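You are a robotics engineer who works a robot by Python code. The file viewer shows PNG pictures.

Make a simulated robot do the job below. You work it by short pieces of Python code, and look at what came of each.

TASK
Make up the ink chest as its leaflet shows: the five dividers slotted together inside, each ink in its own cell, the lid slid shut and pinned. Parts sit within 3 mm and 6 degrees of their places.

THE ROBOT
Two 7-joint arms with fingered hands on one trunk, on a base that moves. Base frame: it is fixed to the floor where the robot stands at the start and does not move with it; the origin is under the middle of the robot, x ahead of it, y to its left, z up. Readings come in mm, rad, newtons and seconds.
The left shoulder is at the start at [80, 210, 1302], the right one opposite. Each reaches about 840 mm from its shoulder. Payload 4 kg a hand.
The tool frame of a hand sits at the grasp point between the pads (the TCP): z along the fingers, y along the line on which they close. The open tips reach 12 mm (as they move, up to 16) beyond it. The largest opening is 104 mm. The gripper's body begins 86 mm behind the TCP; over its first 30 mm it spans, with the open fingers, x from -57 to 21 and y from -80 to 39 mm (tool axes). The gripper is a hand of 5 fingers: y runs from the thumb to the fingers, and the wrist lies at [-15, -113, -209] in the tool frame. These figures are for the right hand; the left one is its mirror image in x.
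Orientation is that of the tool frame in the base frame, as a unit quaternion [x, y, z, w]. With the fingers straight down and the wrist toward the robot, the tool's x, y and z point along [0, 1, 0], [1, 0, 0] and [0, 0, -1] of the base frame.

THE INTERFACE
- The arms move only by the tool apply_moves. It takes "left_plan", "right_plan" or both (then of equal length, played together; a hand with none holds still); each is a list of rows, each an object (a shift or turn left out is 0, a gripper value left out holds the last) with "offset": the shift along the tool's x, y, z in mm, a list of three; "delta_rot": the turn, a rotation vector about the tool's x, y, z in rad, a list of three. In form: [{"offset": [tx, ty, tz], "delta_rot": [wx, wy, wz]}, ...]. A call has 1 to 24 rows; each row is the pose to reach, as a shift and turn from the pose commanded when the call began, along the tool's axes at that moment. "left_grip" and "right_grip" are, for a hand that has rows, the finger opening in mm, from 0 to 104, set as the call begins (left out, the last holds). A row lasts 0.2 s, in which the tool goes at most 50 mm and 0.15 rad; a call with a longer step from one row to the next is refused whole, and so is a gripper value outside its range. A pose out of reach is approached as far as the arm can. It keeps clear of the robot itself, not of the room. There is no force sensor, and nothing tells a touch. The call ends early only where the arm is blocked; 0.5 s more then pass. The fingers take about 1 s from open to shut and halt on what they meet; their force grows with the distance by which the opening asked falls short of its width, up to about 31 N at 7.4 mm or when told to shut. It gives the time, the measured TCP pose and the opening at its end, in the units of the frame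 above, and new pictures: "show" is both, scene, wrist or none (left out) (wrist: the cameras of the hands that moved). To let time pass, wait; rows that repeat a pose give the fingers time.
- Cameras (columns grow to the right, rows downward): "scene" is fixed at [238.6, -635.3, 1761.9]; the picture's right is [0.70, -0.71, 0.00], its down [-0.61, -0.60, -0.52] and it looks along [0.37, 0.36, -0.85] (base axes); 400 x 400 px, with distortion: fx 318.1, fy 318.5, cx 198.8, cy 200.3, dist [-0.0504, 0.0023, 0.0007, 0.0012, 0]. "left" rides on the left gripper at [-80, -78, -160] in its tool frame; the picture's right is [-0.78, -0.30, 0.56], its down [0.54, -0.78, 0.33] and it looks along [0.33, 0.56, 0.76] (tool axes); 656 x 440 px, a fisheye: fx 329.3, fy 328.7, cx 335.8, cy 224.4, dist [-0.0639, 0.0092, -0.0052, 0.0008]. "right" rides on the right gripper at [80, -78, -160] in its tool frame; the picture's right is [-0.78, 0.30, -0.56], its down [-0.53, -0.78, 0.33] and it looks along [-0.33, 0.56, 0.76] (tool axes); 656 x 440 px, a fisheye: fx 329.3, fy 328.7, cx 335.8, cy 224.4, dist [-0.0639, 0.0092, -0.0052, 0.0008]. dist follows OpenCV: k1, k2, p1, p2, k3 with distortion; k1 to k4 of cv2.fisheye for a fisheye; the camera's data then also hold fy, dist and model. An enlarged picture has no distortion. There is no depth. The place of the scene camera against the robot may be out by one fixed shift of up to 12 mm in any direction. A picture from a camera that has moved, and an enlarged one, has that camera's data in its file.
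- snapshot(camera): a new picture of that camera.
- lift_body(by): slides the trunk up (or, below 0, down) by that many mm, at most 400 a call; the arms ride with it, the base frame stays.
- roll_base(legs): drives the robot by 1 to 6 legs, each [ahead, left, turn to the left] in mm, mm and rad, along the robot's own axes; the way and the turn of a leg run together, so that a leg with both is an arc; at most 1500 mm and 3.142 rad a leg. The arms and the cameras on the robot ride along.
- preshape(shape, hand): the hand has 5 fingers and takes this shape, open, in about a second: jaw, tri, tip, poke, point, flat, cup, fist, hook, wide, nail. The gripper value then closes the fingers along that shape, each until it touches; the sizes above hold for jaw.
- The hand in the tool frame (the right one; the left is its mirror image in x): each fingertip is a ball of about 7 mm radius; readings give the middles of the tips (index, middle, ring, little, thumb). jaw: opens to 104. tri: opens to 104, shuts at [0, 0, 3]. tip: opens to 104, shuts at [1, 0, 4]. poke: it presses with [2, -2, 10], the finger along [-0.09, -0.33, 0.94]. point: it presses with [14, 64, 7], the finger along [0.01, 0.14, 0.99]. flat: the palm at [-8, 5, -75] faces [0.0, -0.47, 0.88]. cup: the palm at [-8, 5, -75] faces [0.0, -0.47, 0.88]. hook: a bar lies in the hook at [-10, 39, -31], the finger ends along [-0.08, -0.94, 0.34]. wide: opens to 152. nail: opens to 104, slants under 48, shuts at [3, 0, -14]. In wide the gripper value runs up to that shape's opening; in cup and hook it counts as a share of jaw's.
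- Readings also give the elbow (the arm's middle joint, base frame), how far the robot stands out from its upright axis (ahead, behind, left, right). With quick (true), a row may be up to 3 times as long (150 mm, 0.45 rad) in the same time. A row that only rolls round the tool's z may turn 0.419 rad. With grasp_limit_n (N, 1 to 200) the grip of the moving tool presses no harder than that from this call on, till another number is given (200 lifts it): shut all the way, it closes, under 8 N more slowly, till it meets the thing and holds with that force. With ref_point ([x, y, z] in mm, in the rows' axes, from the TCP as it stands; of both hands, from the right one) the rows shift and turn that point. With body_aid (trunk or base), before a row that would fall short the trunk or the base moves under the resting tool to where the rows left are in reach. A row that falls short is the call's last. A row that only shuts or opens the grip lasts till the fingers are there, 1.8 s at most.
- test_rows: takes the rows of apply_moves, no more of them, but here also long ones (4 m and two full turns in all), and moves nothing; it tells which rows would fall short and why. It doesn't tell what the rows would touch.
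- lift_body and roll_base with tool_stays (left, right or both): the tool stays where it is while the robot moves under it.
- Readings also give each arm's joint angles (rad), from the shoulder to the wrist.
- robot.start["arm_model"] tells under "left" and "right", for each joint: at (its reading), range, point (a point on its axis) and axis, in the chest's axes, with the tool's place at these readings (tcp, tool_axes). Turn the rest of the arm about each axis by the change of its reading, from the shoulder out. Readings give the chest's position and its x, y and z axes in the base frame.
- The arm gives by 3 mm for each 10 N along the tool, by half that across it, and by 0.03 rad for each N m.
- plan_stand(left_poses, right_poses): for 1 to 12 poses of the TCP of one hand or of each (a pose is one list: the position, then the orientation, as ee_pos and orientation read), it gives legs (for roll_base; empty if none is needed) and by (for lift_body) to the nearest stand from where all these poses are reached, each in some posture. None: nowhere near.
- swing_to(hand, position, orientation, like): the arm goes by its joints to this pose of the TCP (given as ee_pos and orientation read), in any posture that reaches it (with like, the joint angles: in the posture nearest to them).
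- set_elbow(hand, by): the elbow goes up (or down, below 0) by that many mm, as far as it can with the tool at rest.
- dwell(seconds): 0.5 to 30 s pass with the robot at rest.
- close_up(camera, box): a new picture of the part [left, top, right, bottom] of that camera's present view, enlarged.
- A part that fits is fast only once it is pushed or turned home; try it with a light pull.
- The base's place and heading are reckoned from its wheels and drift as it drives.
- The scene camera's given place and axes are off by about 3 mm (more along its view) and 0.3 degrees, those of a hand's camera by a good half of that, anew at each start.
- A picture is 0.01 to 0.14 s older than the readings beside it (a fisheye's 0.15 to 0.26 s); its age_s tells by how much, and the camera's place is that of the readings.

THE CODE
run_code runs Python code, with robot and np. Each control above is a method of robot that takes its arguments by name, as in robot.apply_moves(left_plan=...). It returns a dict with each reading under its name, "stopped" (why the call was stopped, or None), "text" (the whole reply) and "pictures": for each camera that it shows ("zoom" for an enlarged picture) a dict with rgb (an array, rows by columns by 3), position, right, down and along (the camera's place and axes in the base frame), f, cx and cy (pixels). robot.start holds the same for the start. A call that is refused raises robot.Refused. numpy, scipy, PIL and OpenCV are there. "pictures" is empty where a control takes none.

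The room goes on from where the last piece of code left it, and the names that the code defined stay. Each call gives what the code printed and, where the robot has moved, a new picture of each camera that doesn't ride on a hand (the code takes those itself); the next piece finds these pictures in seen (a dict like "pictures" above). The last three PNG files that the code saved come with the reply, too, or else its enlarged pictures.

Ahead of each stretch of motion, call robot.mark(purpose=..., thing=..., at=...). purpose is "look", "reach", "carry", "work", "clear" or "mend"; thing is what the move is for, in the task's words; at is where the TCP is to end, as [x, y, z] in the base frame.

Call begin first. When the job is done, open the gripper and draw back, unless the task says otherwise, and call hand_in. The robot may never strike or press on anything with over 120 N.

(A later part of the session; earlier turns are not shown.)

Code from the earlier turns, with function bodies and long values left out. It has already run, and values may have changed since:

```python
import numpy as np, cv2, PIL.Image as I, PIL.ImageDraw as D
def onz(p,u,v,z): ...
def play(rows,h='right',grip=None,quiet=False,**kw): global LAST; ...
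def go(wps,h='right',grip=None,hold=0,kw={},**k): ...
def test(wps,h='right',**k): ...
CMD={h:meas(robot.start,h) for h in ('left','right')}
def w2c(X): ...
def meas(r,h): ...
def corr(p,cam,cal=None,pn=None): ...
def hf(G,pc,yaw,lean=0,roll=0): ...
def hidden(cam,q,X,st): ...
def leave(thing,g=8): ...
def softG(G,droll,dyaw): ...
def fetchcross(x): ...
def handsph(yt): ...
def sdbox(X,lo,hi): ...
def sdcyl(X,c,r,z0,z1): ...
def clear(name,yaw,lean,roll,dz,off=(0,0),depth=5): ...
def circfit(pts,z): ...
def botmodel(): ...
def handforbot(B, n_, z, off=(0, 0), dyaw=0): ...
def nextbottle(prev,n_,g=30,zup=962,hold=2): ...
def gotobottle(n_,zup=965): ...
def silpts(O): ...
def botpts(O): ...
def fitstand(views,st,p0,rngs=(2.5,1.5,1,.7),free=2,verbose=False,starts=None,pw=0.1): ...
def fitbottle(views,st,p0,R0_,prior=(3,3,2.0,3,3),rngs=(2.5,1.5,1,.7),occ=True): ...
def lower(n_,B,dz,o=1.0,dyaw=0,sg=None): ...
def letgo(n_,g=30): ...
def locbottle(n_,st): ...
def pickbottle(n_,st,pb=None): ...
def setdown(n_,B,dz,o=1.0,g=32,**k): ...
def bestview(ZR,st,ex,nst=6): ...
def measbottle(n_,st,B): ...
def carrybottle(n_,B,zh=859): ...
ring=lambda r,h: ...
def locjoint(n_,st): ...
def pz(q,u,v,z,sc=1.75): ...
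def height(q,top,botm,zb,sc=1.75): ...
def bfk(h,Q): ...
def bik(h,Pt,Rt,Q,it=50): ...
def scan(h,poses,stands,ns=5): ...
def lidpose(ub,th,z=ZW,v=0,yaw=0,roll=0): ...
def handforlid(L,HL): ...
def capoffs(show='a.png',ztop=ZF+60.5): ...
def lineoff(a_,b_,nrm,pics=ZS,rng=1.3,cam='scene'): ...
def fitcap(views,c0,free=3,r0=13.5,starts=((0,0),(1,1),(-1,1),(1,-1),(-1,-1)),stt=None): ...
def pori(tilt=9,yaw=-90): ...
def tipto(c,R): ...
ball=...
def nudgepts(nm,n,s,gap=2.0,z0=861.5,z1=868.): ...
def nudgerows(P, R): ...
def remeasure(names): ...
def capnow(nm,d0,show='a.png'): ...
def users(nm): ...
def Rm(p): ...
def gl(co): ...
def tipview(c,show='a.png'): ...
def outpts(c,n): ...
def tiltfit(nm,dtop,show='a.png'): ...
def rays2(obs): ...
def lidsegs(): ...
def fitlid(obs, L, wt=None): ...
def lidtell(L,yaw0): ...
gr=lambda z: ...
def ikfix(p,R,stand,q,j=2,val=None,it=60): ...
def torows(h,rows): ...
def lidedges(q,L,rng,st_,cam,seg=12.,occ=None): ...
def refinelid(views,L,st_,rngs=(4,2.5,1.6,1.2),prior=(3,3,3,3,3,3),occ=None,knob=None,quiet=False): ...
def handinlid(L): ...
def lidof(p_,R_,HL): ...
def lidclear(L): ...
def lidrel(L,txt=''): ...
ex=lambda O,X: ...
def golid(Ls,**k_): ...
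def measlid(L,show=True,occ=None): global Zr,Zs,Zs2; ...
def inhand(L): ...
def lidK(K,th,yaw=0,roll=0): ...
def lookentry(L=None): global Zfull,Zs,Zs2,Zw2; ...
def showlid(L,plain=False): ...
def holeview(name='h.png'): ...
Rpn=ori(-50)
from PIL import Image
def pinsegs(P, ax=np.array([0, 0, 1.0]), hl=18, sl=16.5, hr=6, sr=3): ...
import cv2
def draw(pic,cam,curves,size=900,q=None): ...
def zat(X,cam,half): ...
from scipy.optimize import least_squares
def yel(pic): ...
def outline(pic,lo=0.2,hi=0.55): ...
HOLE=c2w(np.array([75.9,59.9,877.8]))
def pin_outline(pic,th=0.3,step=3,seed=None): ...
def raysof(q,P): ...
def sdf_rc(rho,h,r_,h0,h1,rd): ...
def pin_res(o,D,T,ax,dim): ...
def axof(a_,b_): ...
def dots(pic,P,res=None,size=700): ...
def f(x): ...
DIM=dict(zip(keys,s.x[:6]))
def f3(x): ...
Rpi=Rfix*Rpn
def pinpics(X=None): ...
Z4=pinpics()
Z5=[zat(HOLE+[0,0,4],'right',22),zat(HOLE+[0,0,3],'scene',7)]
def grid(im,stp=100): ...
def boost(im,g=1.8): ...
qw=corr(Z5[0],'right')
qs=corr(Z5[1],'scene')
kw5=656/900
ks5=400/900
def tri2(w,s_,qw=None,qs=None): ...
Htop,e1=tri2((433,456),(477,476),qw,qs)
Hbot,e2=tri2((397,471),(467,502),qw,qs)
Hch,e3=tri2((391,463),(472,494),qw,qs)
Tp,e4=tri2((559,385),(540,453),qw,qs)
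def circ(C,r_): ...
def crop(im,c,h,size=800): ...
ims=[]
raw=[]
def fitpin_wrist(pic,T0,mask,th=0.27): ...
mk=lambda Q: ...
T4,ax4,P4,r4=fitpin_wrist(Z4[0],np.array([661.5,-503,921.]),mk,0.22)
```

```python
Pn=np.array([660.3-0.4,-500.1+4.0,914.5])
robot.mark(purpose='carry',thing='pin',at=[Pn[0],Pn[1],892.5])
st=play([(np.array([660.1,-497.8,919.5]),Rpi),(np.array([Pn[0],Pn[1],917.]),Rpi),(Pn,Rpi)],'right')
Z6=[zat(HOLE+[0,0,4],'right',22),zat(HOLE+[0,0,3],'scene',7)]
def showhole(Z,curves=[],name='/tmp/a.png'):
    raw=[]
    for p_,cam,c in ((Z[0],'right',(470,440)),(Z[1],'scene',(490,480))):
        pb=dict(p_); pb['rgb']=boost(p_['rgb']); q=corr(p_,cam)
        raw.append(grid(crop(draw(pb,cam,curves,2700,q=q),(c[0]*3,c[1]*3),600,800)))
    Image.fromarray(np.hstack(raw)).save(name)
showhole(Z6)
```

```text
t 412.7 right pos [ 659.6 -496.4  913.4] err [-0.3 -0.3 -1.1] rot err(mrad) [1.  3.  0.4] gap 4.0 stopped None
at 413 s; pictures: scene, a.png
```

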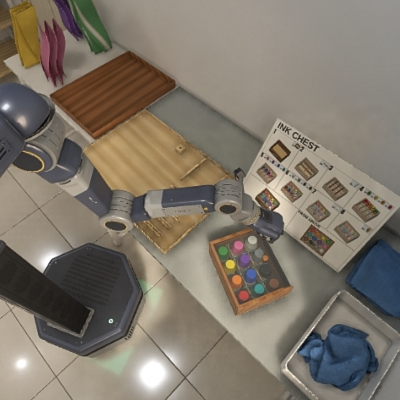

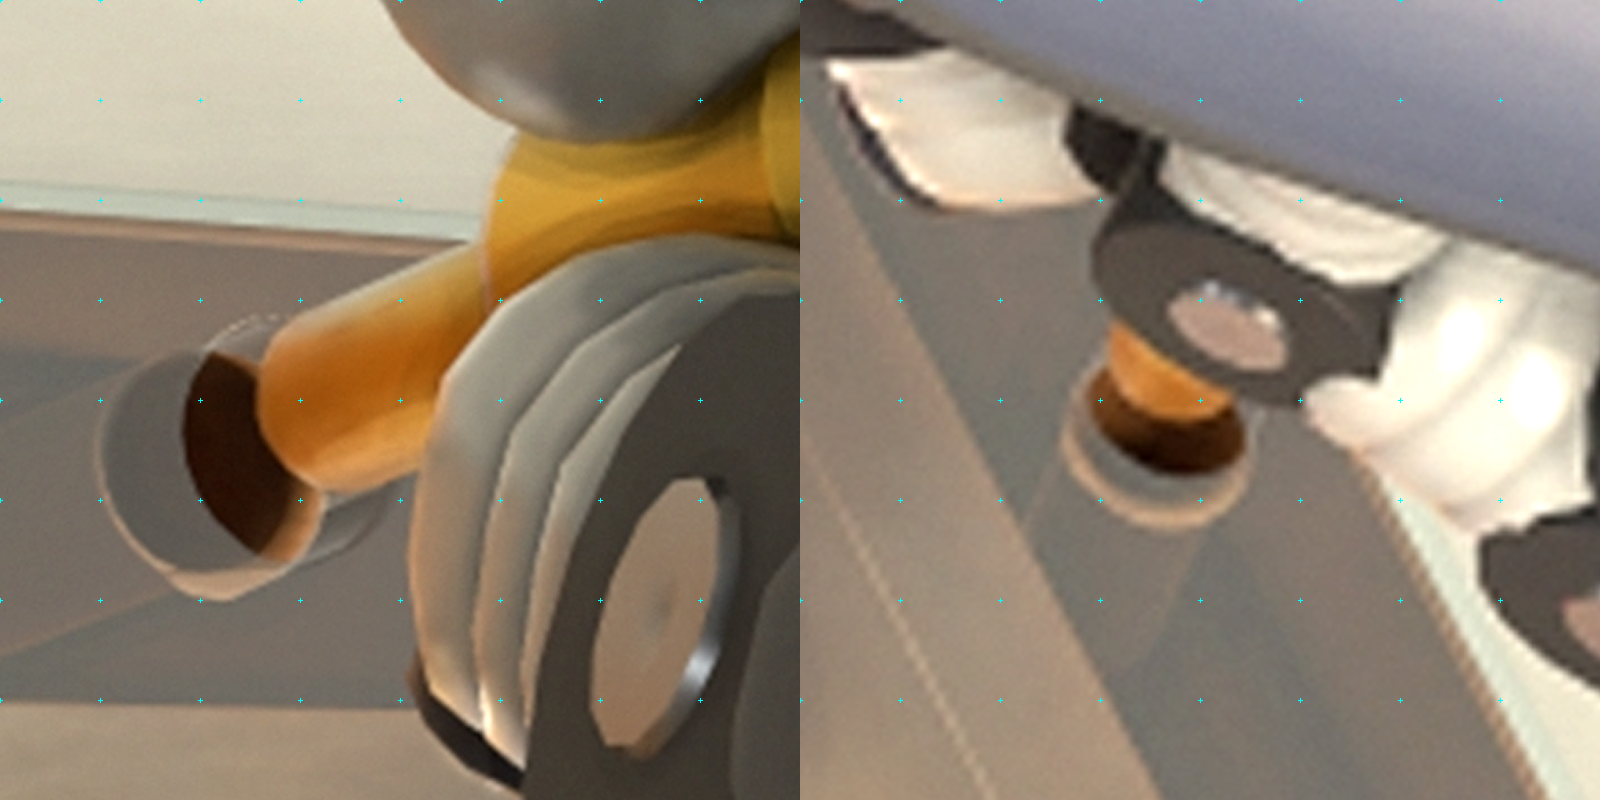

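```python
Pn=np.array([660.3,-496.4,892.3])
robot.mark(purpose='work',thing='pin',at=Pn.tolist())
rows=[(np.array([Pn[0],Pn[1],z_]),Rpi) for z_ in (912.5,909.5,906,902,898,895,893.2,892.3)]
st=play(rows,'right')
print(st['right_finger_gap'], st['right_fingertips'])
Z7=pinpics(HOLE+[0,0,6])
Image.fromarray(np.hstack([boost(draw(Z7[0],'right',[],900),1.5),boost(draw(Z7[1],'scene',[],900),1.5)])).save('/tmp/a.png')
```

```text
t 414.6 right pos [ 662.2 -496.8  892.3] err [ 1.9 -0.4  0. ] rot err(mrad) [ 2.4 -0.8 -1.4] gap 6.4 stopped None
6.4 [[7.9, 6.2, 2.9], [-8.9, 10.4, 3.3], [-25.0, -2.8, -64.8], [-36.4, -5.3, -69.6], [-0.6, -10.2, 2.5]]
at 415 s; pictures: scene, a.png
```

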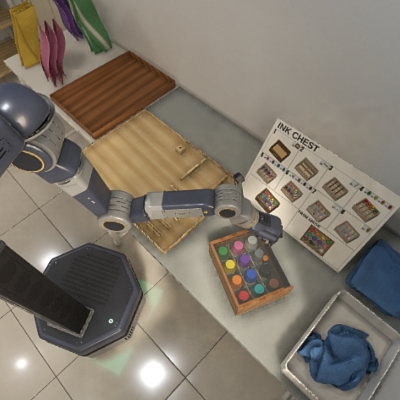

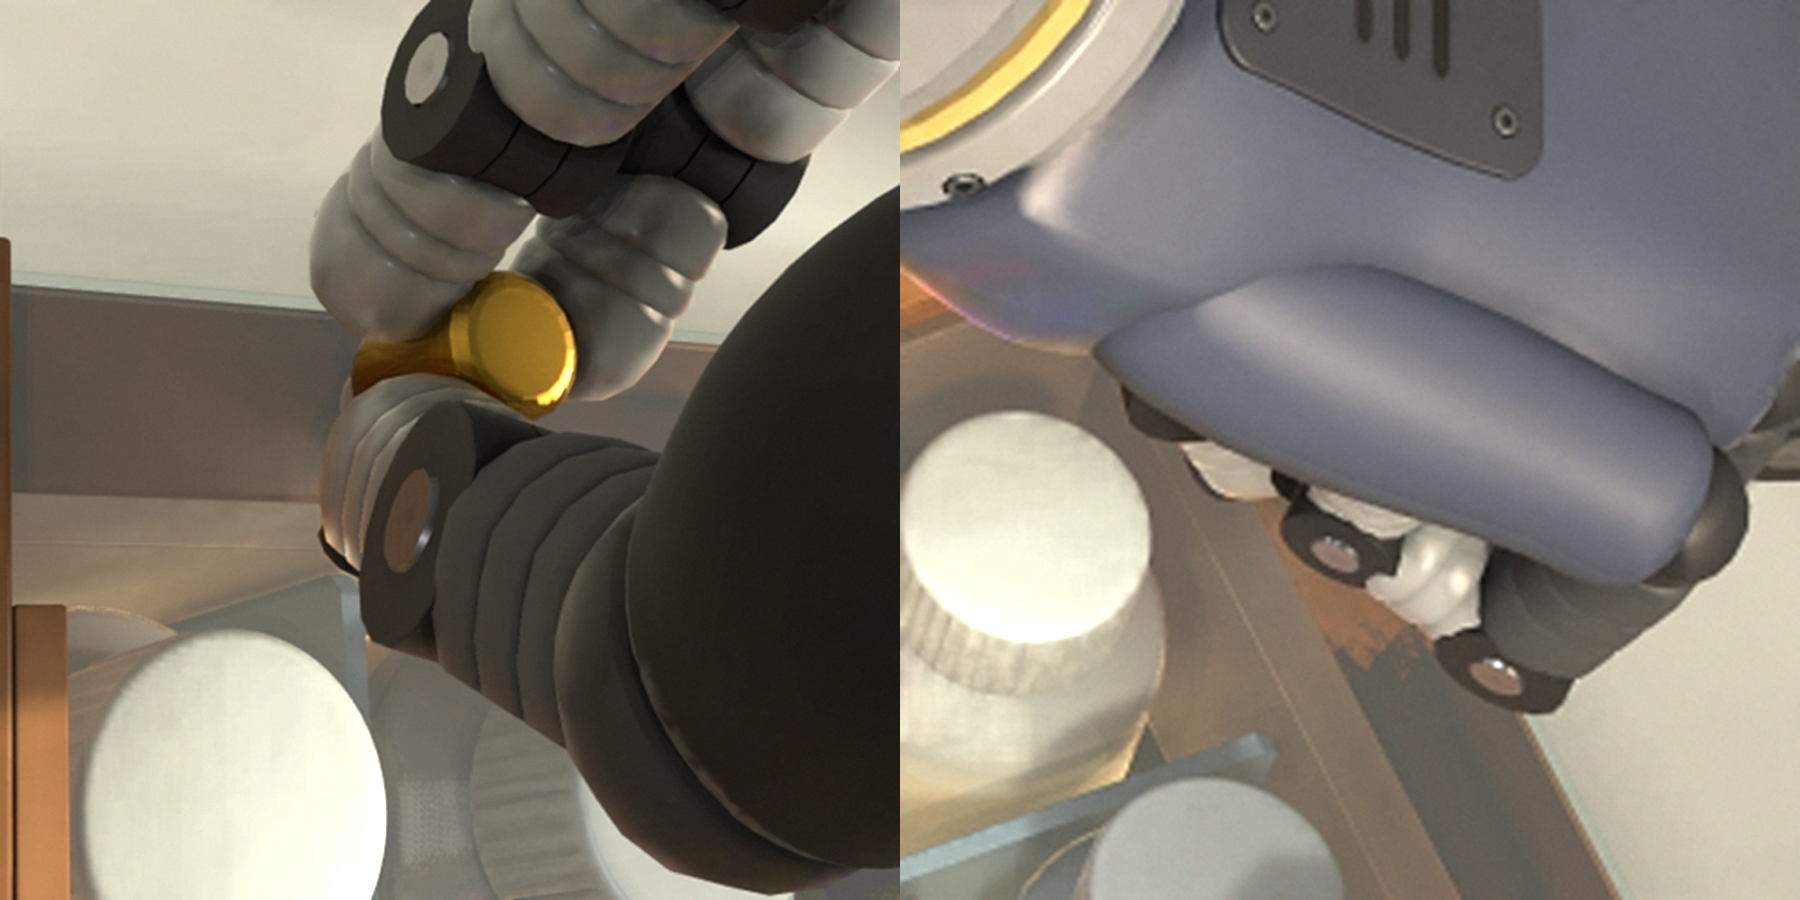

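```python
q=corr(Z7[0],'right'); k=656/900
for z in (892,893,894,895,896): print(z,onz(q,522*k,338*k,z))
print(Htop)
zl=robot.close_up(camera='scene',box=[290,170,400,280])['pictures']['zoom']
zl2=robot.close_up(camera='scene',box=[322,205,372,255])['pictures']['zoom']
Image.fromarray(np.hstack([draw(zl,'scene',[],900),draw(zl2,'scene',[],900)])).save('/tmp/a.png')
```

```text
892 [ 665.1 -503.   892. ]
893 [ 665.1 -502.2  893. ]
894 [ 665.2 -501.4  894. ]
895 [ 665.2 -500.6  895. ]
896 [ 665.3 -499.8  896. ]
[ 660.9 -500.4  877.4]
at 415 s; pictures: a.png
```

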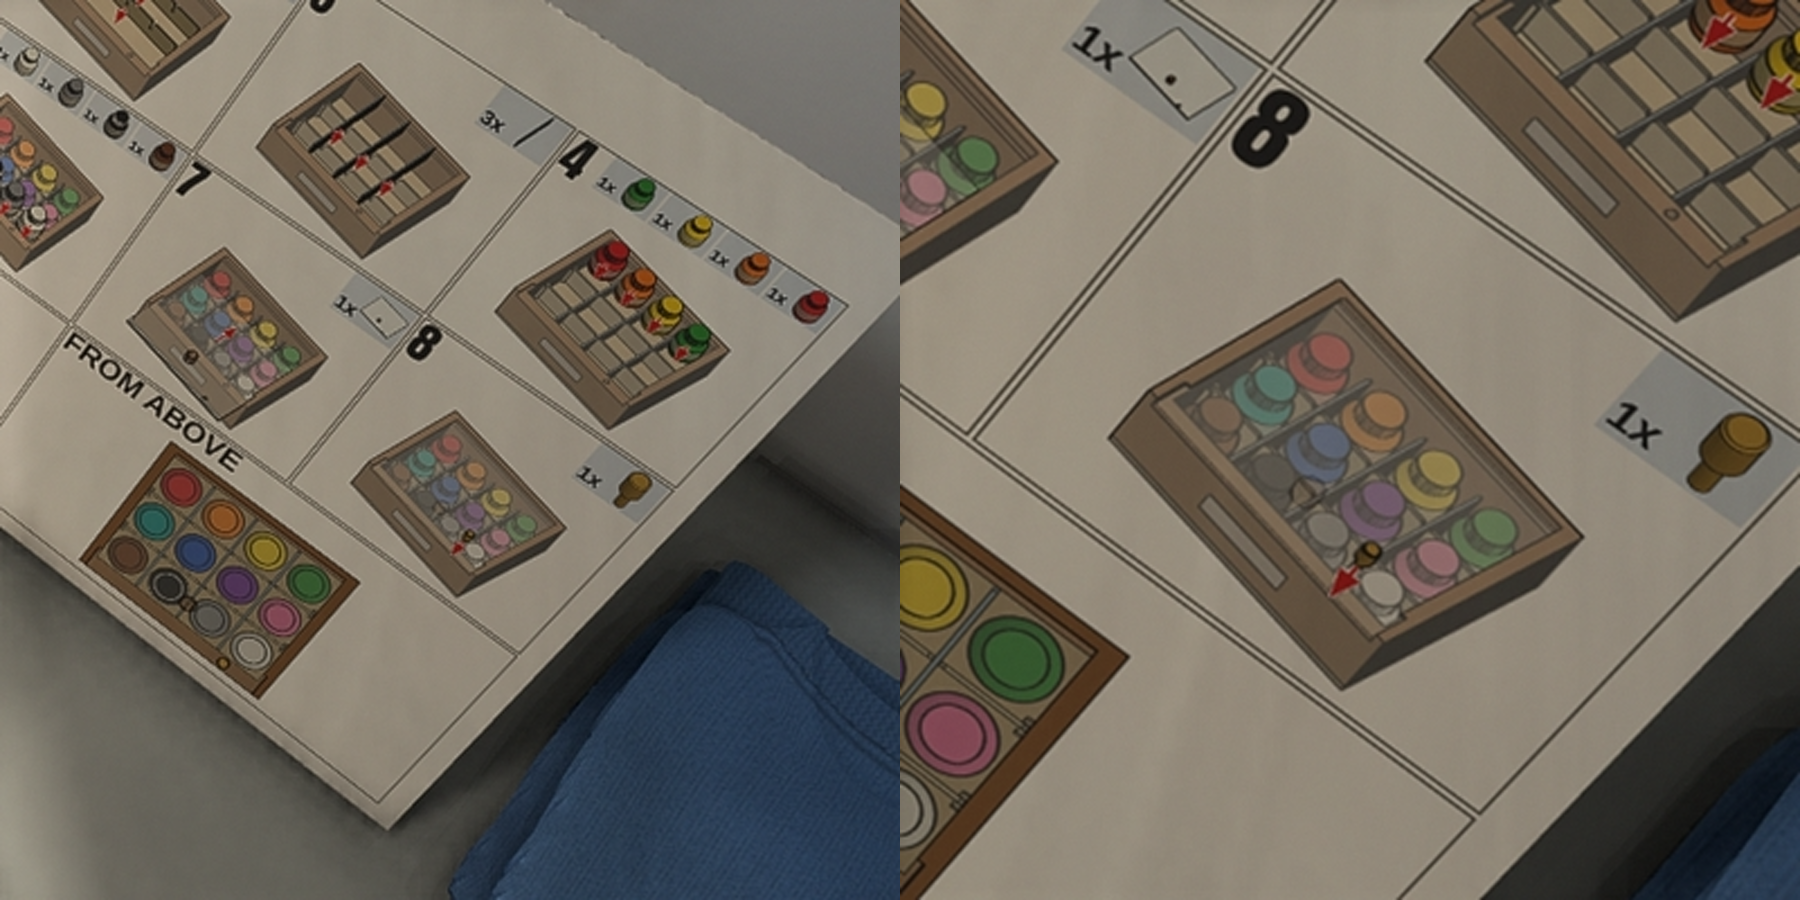

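```python
q4=corr(Z4[0],'right'); q7=corr(Z7[0],'right'); k=656/900
F=[((16,311),(10,238),885.9),((57,641),(66,606),885.9),((14,641),(18,605),885.9),((364,592),(339,576),None)]
for a4,a7,z in F:
    print(w2c(rays2([(q4,a4[0]*k,a4[1]*k),(q7,a7[0]*k,a7[1]*k)])[0]), None if z is None else (onz(q4,a4[0]*k,a4[1]*k,z),onz(q7,a7[0]*k,a7[1]*k,z)))
sh=np.mean([onz(q4,a4[0]*k,a4[1]*k,z)-onz(q7,a7[0]*k,a7[1]*k,z) for a4,a7,z in F[:3]],0); print(sh)
for z in (892,893,894,895,896): print(z,onz(q7,522*k,338*k,z)+sh)
```

```text
[ 81.9 105.6 899.4] (array([ 684.9, -467.3,  885.9]), array([ 687.5, -468.5,  885.9]))
[ 58.4 100.3 896. ] (array([ 659.5, -460.2,  885.9]), array([ 662.3, -461.5,  885.9]))
[ 58.5 103.5 895.7] (array([ 661. , -457.1,  885.9]), array([ 663.9, -458.2,  885.9]))
[ 68.7  48.6 847.5] None
[-2.8  1.2  0. ]
892 [ 662.3 -501.8  892. ]
893 [ 662.3 -501.   893. ]
894 [ 662.4 -500.2  894. ]
895 [ 662.4 -499.4  895. ]
896 [ 662.5 -498.6  896. ]
at 415 s; pictures: none, as the robot has not moved
```

```python
robot.mark(purpose='work',thing='pin',at=[659.7,-496.4,890.3])
rows=[(np.array([659.7,-496.4,z_]),Rpi) for z_ in (891.2,890.2,890.2,892.5,894.5,896.0)]
st=play(rows,'right')
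print(st['right_finger_gap'], st['right_fingertips'])
Z8=pinpics(HOLE+[0,0,6])
Image.fromarray(np.hstack([boost(draw(Z8[0],'right',[],900),1.5),boost(draw(Z8[1],'scene',[],900),1.5)])).save('/tmp/a.png')
```

```text
t 416.0 right pos [ 659.9 -497.2  893.9] err [ 0.2 -0.8 -2.1] rot err(mrad) [ 4.3 -0.1 -1.4] gap 6.4 stopped None
6.4 [[9.5, 6.4, 2.8], [-8.9, 10.4, 3.3], [-25.0, -2.8, -64.8], [-36.4, -5.3, -69.6], [-0.7, -9.4, 2.9]]
at 416 s; pictures: scene, a.png
```

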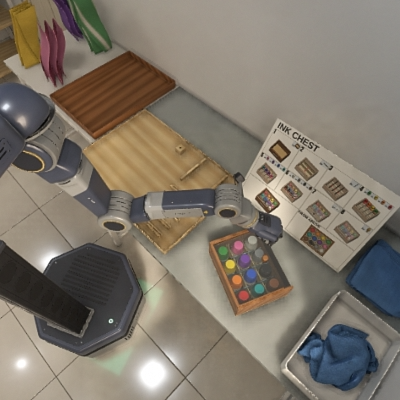

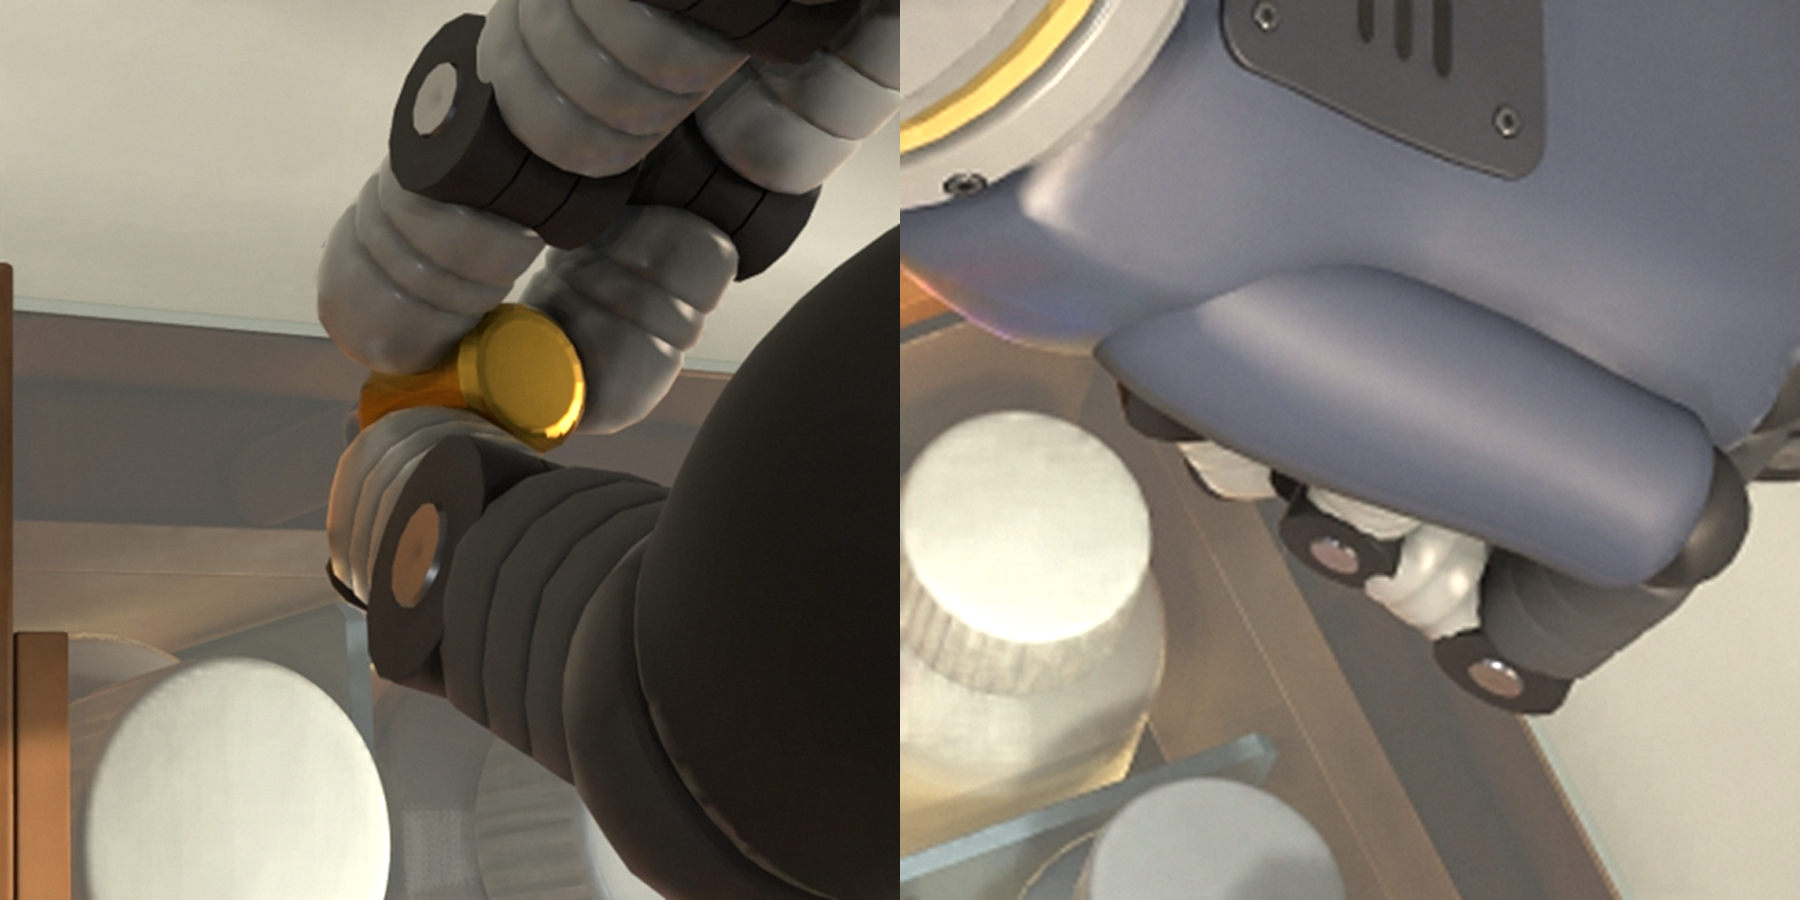

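```python
PE=np.array([524.,-367.,1020.])
robot.mark(purpose='work',thing='pin',at=[659.7,-496.4,892.4])
st=play([(np.array([659.7,-496.4,893.8]),Rpi),(np.array([659.7,-496.4,892.4]),Rpi)],'right')
robot.mark(purpose='clear',thing='pin',at=PE.tolist())
st=play([CMD['right']]*2,'right',34)
print(st['right_finger_gap'], st['right_fingertips'])
wp=[(np.array([659.7,-496.4,950.]),Rpi),(PE,Rpn)]
test(wp)
if st['right_finger_gap']>22:
    st=go(wp,grip=90,vmax=36,acc=12,blend=22)
Z9=[zat(HOLE+[0,0,6],'right',45),zat(HOLE+[0,0,6],'scene',12)]
Image.fromarray(np.hstack([boost(draw(Z9[0],'right',[],900),1.4),boost(draw(Z9[1],'scene',[],900),1.4)])).save('/tmp/a.png')
```

```text
t 416.5 right pos [ 660.6 -495.9  892.5] err [0.9 0.5 0.1] rot err(mrad) [ 2.4 -0.8 -1.4] gap 6.4 stopped None
t 418.2 right pos [ 659.6 -496.7  893.4] err [-0.1 -0.3  1. ] rot err(mrad) [ 4.3 -0.1 -1.4] gap 37.3 stopped None
37.3 [[8.9, 24.1, 3.6], [-8.8, 23.9, 4.5], [-24.5, -6.7, -54.2], [-35.8, -7.9, -61.6], [0.0, -28.7, 2.5]]
t 420.7 right pos [ 524.4 -367.  1019.6] err [ 0.4  0.  -0.4] rot err(mrad) [ 2.6 -1.2 -2.1] gap 89.0 stopped None
at 421 s; pictures: scene, a.png
```

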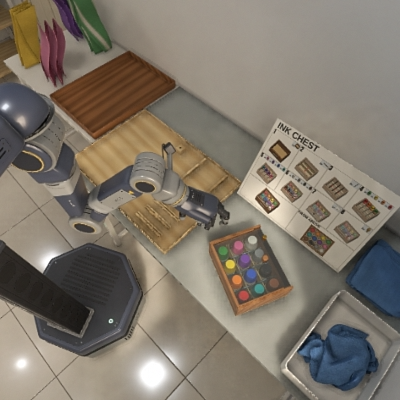

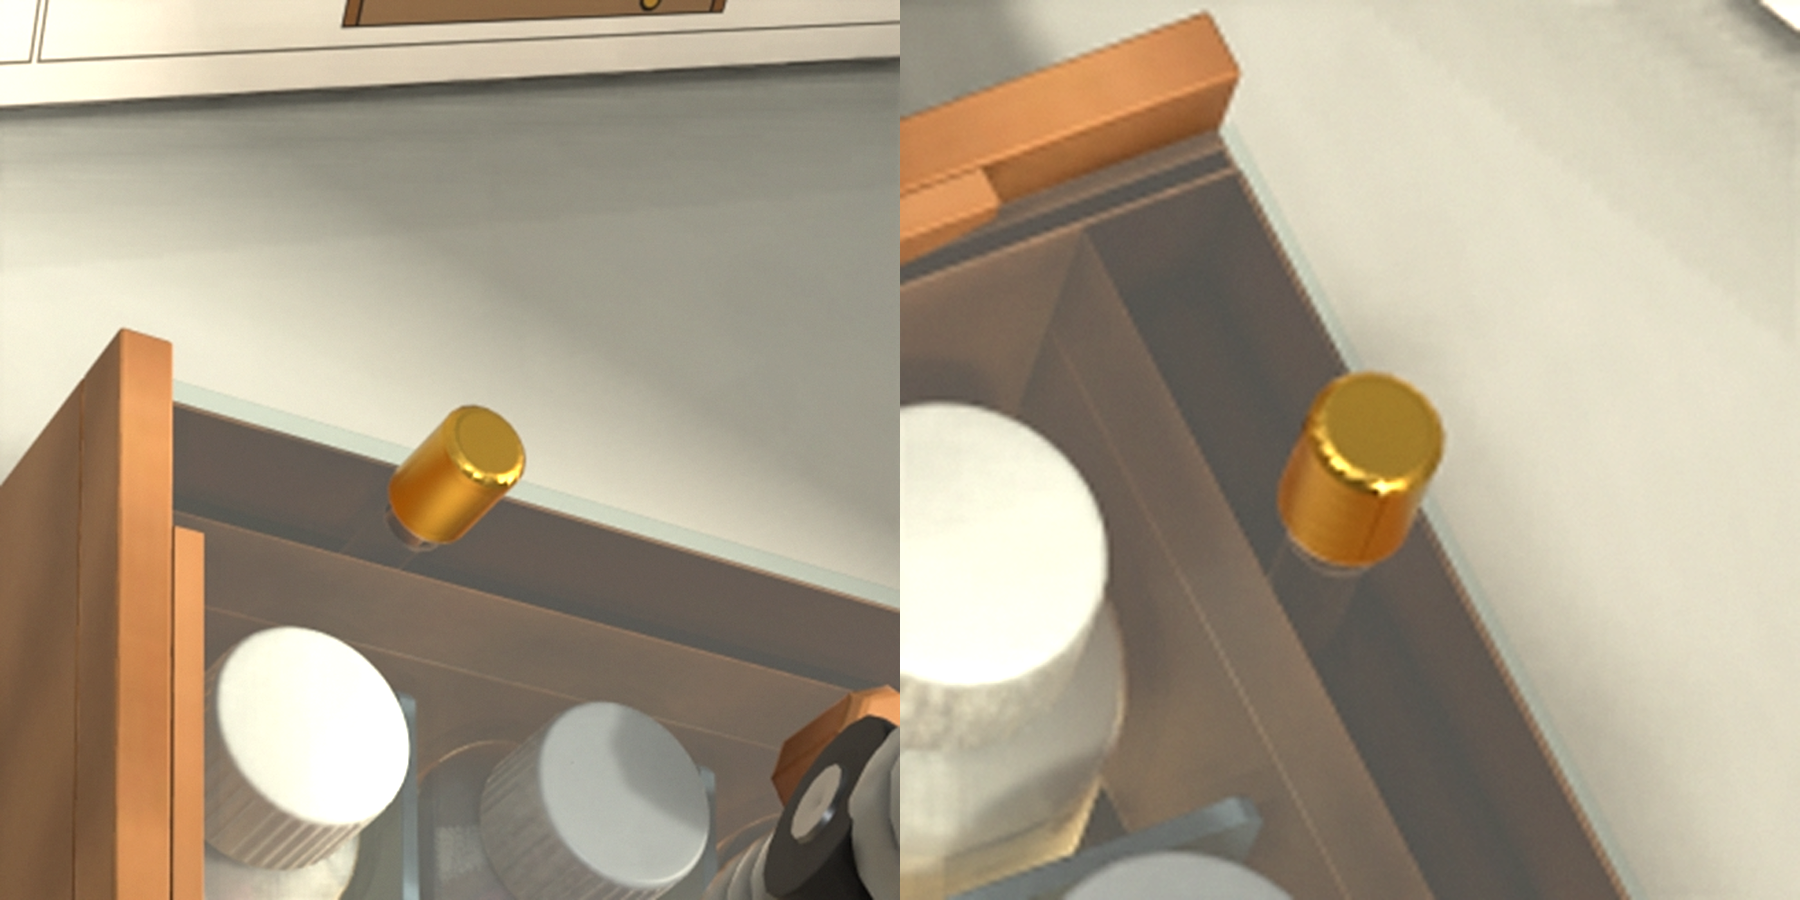

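```python
qw=corr(Z9[0],'right'); qs=corr(Z9[1],'scene')
Tt,e=tri2((487,442),(481,425),qw,qs); Wc,e2=tri2((173,344),(340,71),qw,qs)
print('pin top',Tt,w2c(Tt),e,'wall corner',w2c(Wc),e2, 'top above wall top',Tt[2]-Wc[2])
Tm=np.array([661.2,-500.3,877.5+15.5])
ims=[draw(p_,c_,pinsegs(Tm+[0,0,.6],hl=16.1,sl=20,hr=5.85)[:3]+[circ(np.array([660.9,-500.4,872.4]),4.2)],900) for p_,c_ in zip(Z9,('right','scene'))]
Image.fromarray(np.hstack(ims)).save('/tmp/b.png')
print(capoffs())
s_now=robot.snapshot(camera='scene')['pictures']['scene']
s0=robot.start['pictures']['scene']
Image.fromarray(np.hstack([draw(s0,'scene',[],900,q=1),draw(s_now,'scene',[],900,q=1)])).save('/tmp/c.png')
```

```text
pin top [ 662.7 -499.7  890.9] [ 77.6  61.2 890.9] [0.15566765970900262, 0.1556676597090396] wall corner [ 85.1 100.1 881.9] [0.10201288137818776, 0.10201288137825572] top above wall top 8.981891178871251
green   du  -2.1 dv  -0.2  |2.1| r 13.5 score 79
Traceback (most recent call last):
  File "code215", line 7, in <module>
    print(capoffs())
          ~~~~~~~^^
  File "code137", line 17, in capoffs
    ovm([('scene',z)],[c_+np.r_[best[1][:2],0]+ring(best[1][2],0)]+[(c2w(s_),(0,255,255)) for s_ in viewsegs(q['position'])],'t.png',400)
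    ~~~^^^^^^^^^^^^^^^^^^^^^^^^^^^^^^^^^^^^^^^^^^^^^^^^^^^^^^^^^^^^^^^^^^^^^^^^^^^^^^^^^^^^^^^^^^^^^^^^^^^^^^^^^^^^^^^^^^^^^^^^^^^^^^^^^^
  File "code41", line 5, in ovm
    overlay(p,c,sg,'/tmp/o.bmp',2); im.paste(I.open('/tmp/o.bmp').resize((size,size),I.LANCZOS),(i*size,0))
    ~~~~~~~^^^^^^^^^^^^^^^^^^^^^^^
AttributeError: 'numpy.ndarray' object has no attribute 'Draw'
at 421 s; pictures: b.png
```

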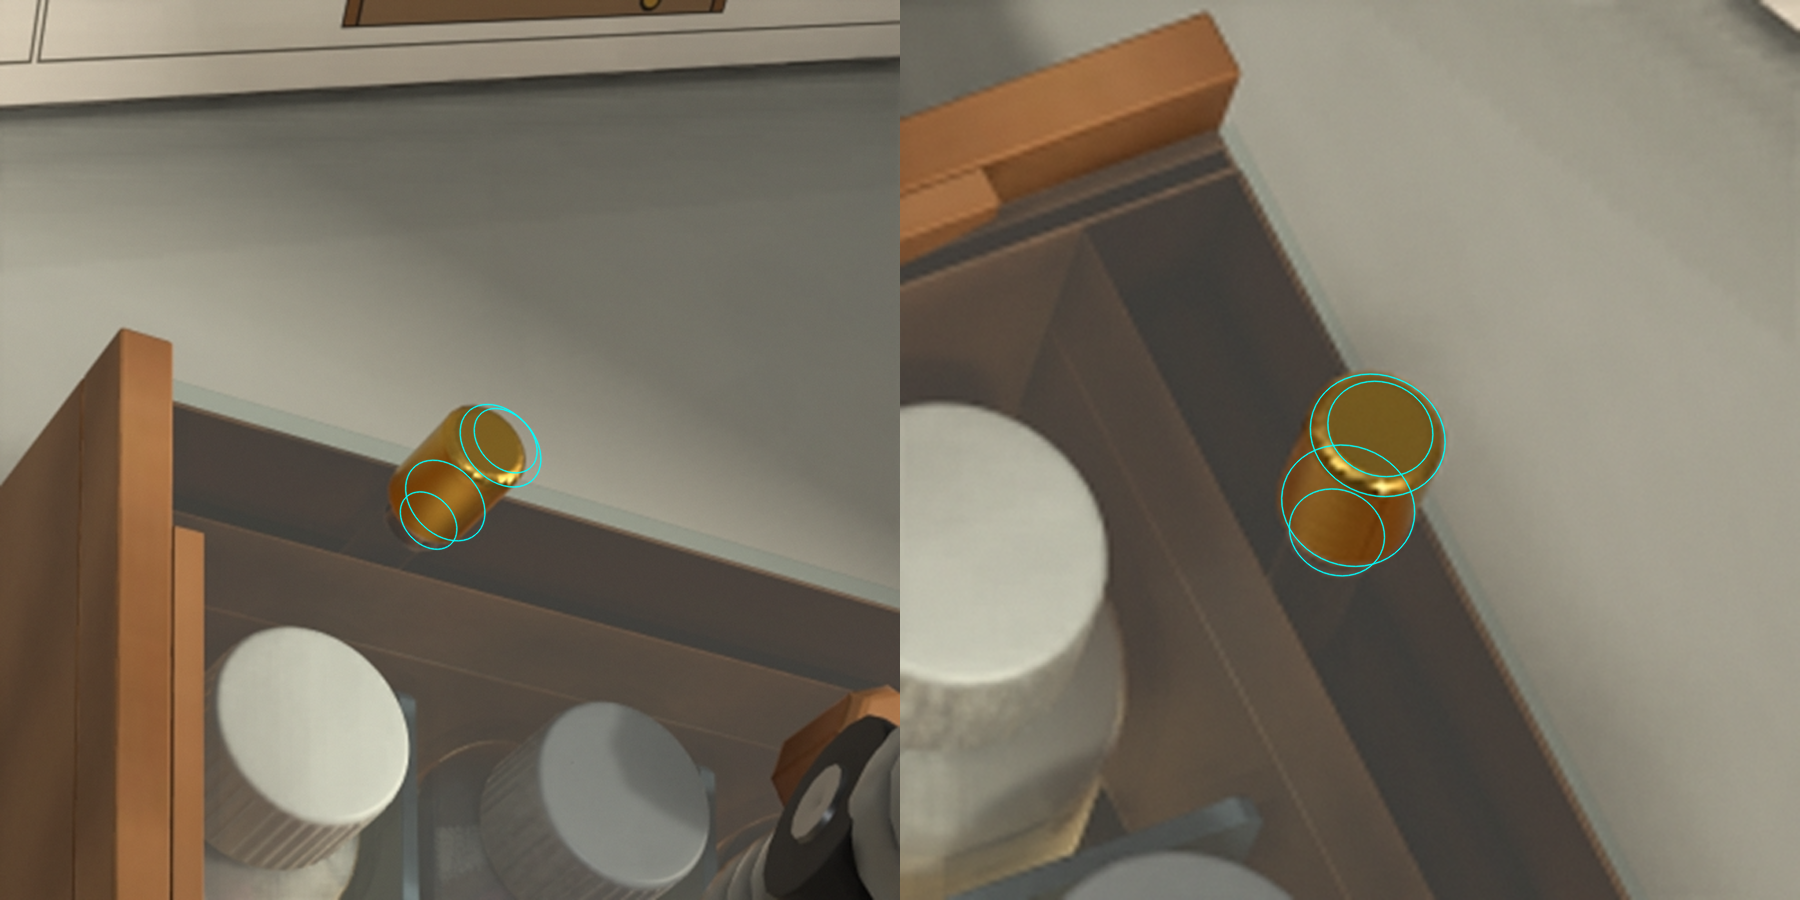

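```python
from PIL import ImageDraw as D
print(capoffs())
s_now=robot.snapshot(camera='scene')['pictures']['scene']
s0=robot.start['pictures']['scene']
Image.fromarray(np.hstack([draw(s0,'scene',[],900,q=1),draw(s_now,'scene',[],900,q=1)])).save('/tmp/c.png')
zc_=robot.close_up(camera='scene',box=[200,218,300,318])['pictures']['zoom']
zl_=robot.close_up(camera='scene',box=[294,216,340,262])['pictures']['zoom']
Image.fromarray(np.hstack([boost(draw(zc_,'scene',[],900,q=1),1.3),boost(draw(zl_,'scene',[],900,q=1),1.3)])).save('/tmp/d.png')
```

```text
green   du  -2.1 dv  -0.2  |2.1| r 13.5 score 80
yellow  du   1.1 dv   1.2  |1.6| r 13.6 score 88
orange  du   0.1 dv   0.1  |0.1| r 13.6 score 86
red     du  -0.5 dv   0.1  |0.5| r 13.5 score 83
pink    du   0.7 dv  -0.4  |0.8| r 13.6 score 85
purple  du   1.6 dv   1.3  |2.1| r 13.6 score 82
blue    du  -1.0 dv   1.1  |1.5| r 13.6 score 83
teal    du   0.5 dv   1.5  |1.6| r 13.5 score 86
white   du  -0.2 dv  -0.1  |0.2| r 13.7 score 89
grey    du   0.2 dv   1.7  |1.7| r 13.6 score 79
black   du  -0.3 dv  -0.5  |0.6| r 13.4 score 43
brown   du  -0.6 dv   0.7  |0.9| r 13.4 score 77
{'green': array([-2.1, -0.2]), 'yellow': array([1.1, 1.2]), 'orange': array([0.1, 0.1]), 'red': array([-0.5,  0.1]), 'pink': array([ 0.7, -0.4]), 'purple': array([1.6, 1.3]), 'blue': array([-1. ,  1.1]), 'teal': array([0.5, 1.5]), 'white': array([-0.2, -0.1]), 'grey': array([0.2, 1.7]), 'black': array([-0.3, -0.5]), 'brown': array([-0.6,  0.7])}
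at 421 s; pictures: a.png, c.png, d.png
```

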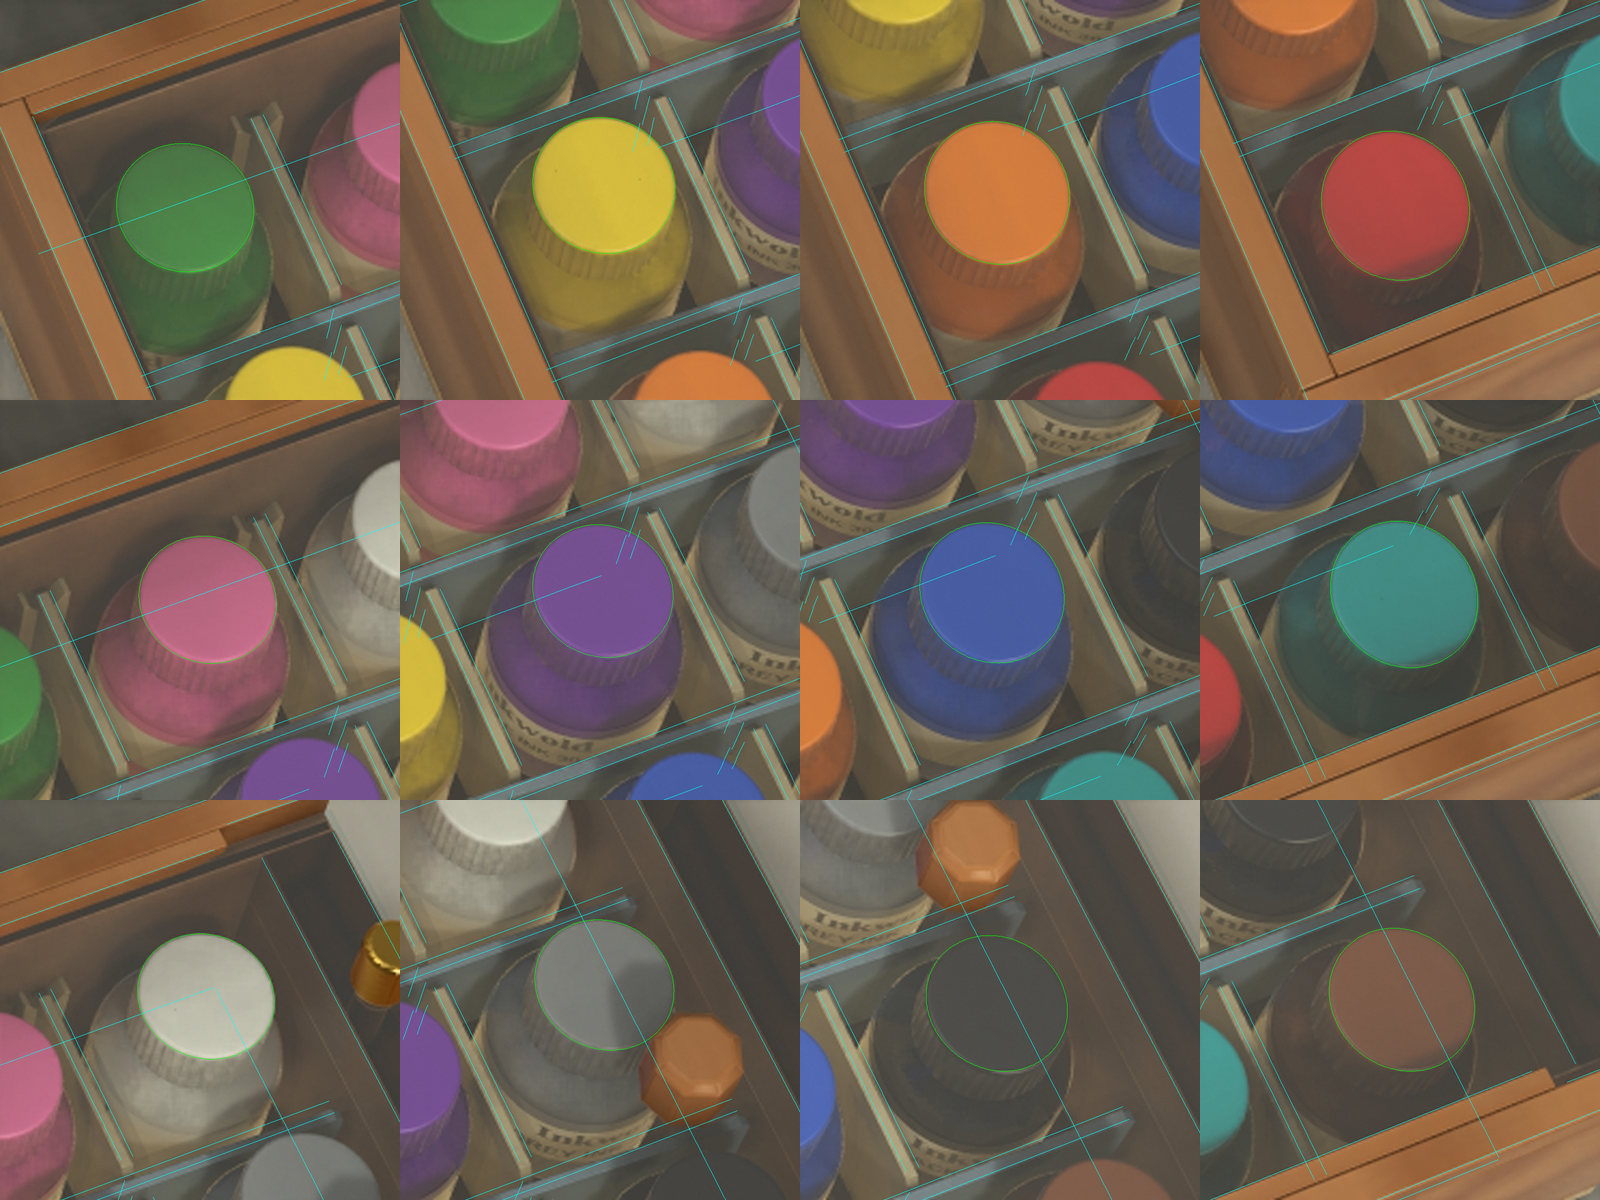

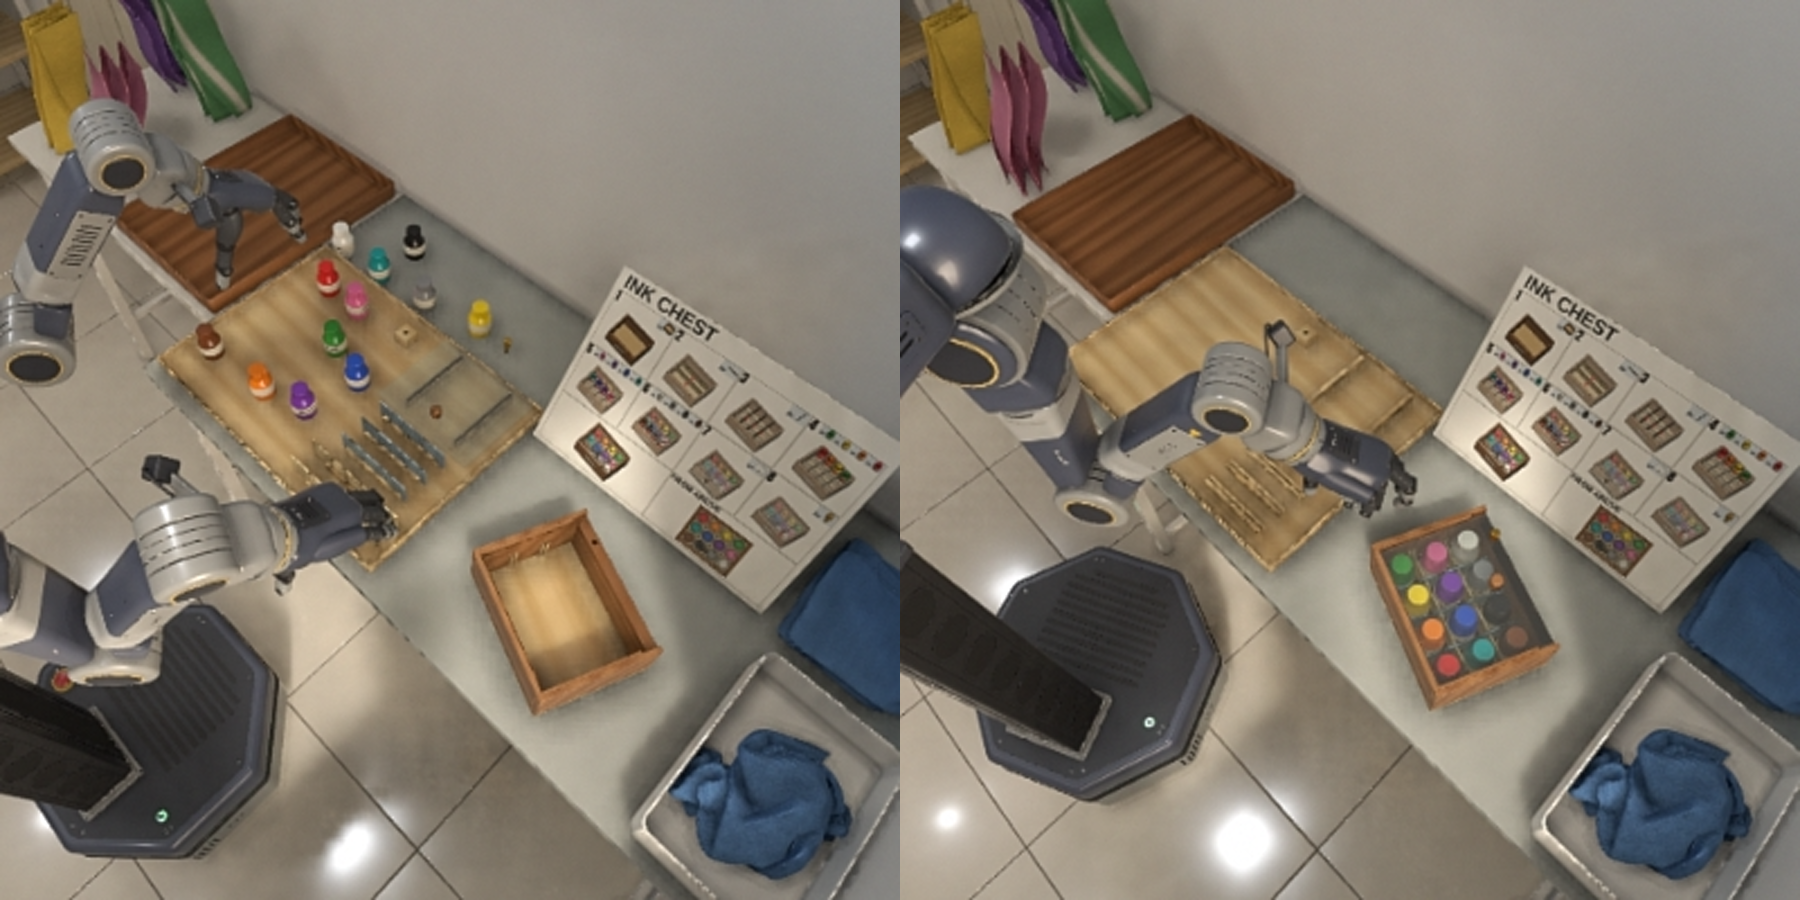

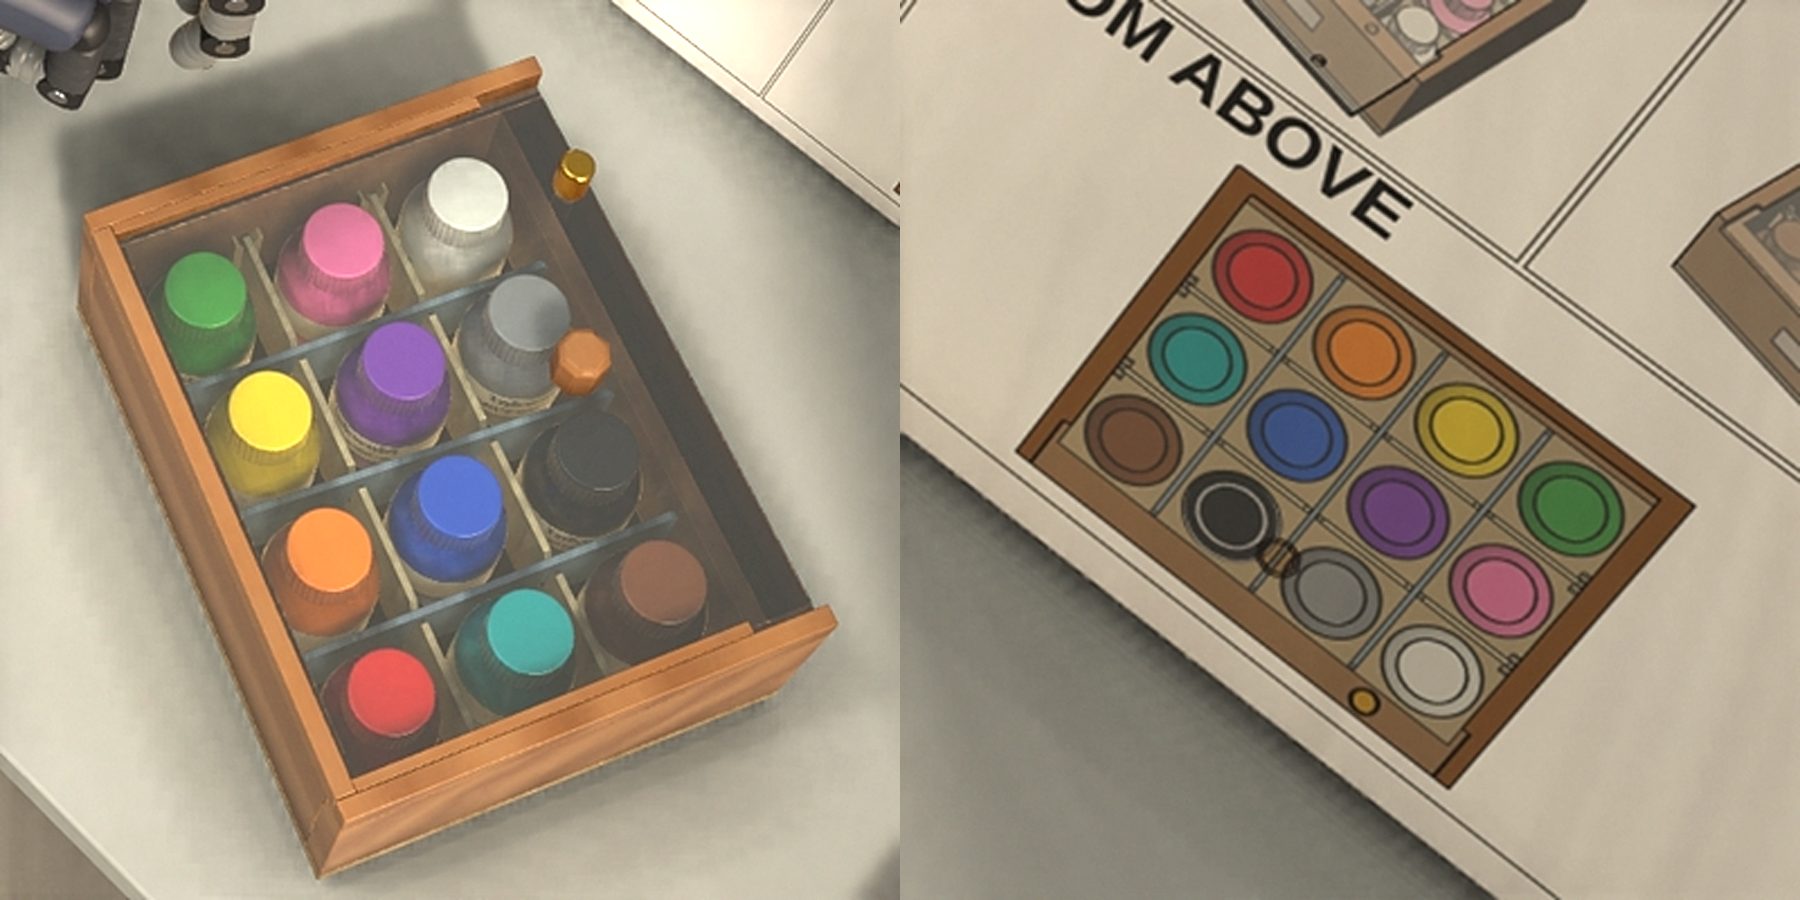

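Request:
hand_in()

```text
Handed in.
```

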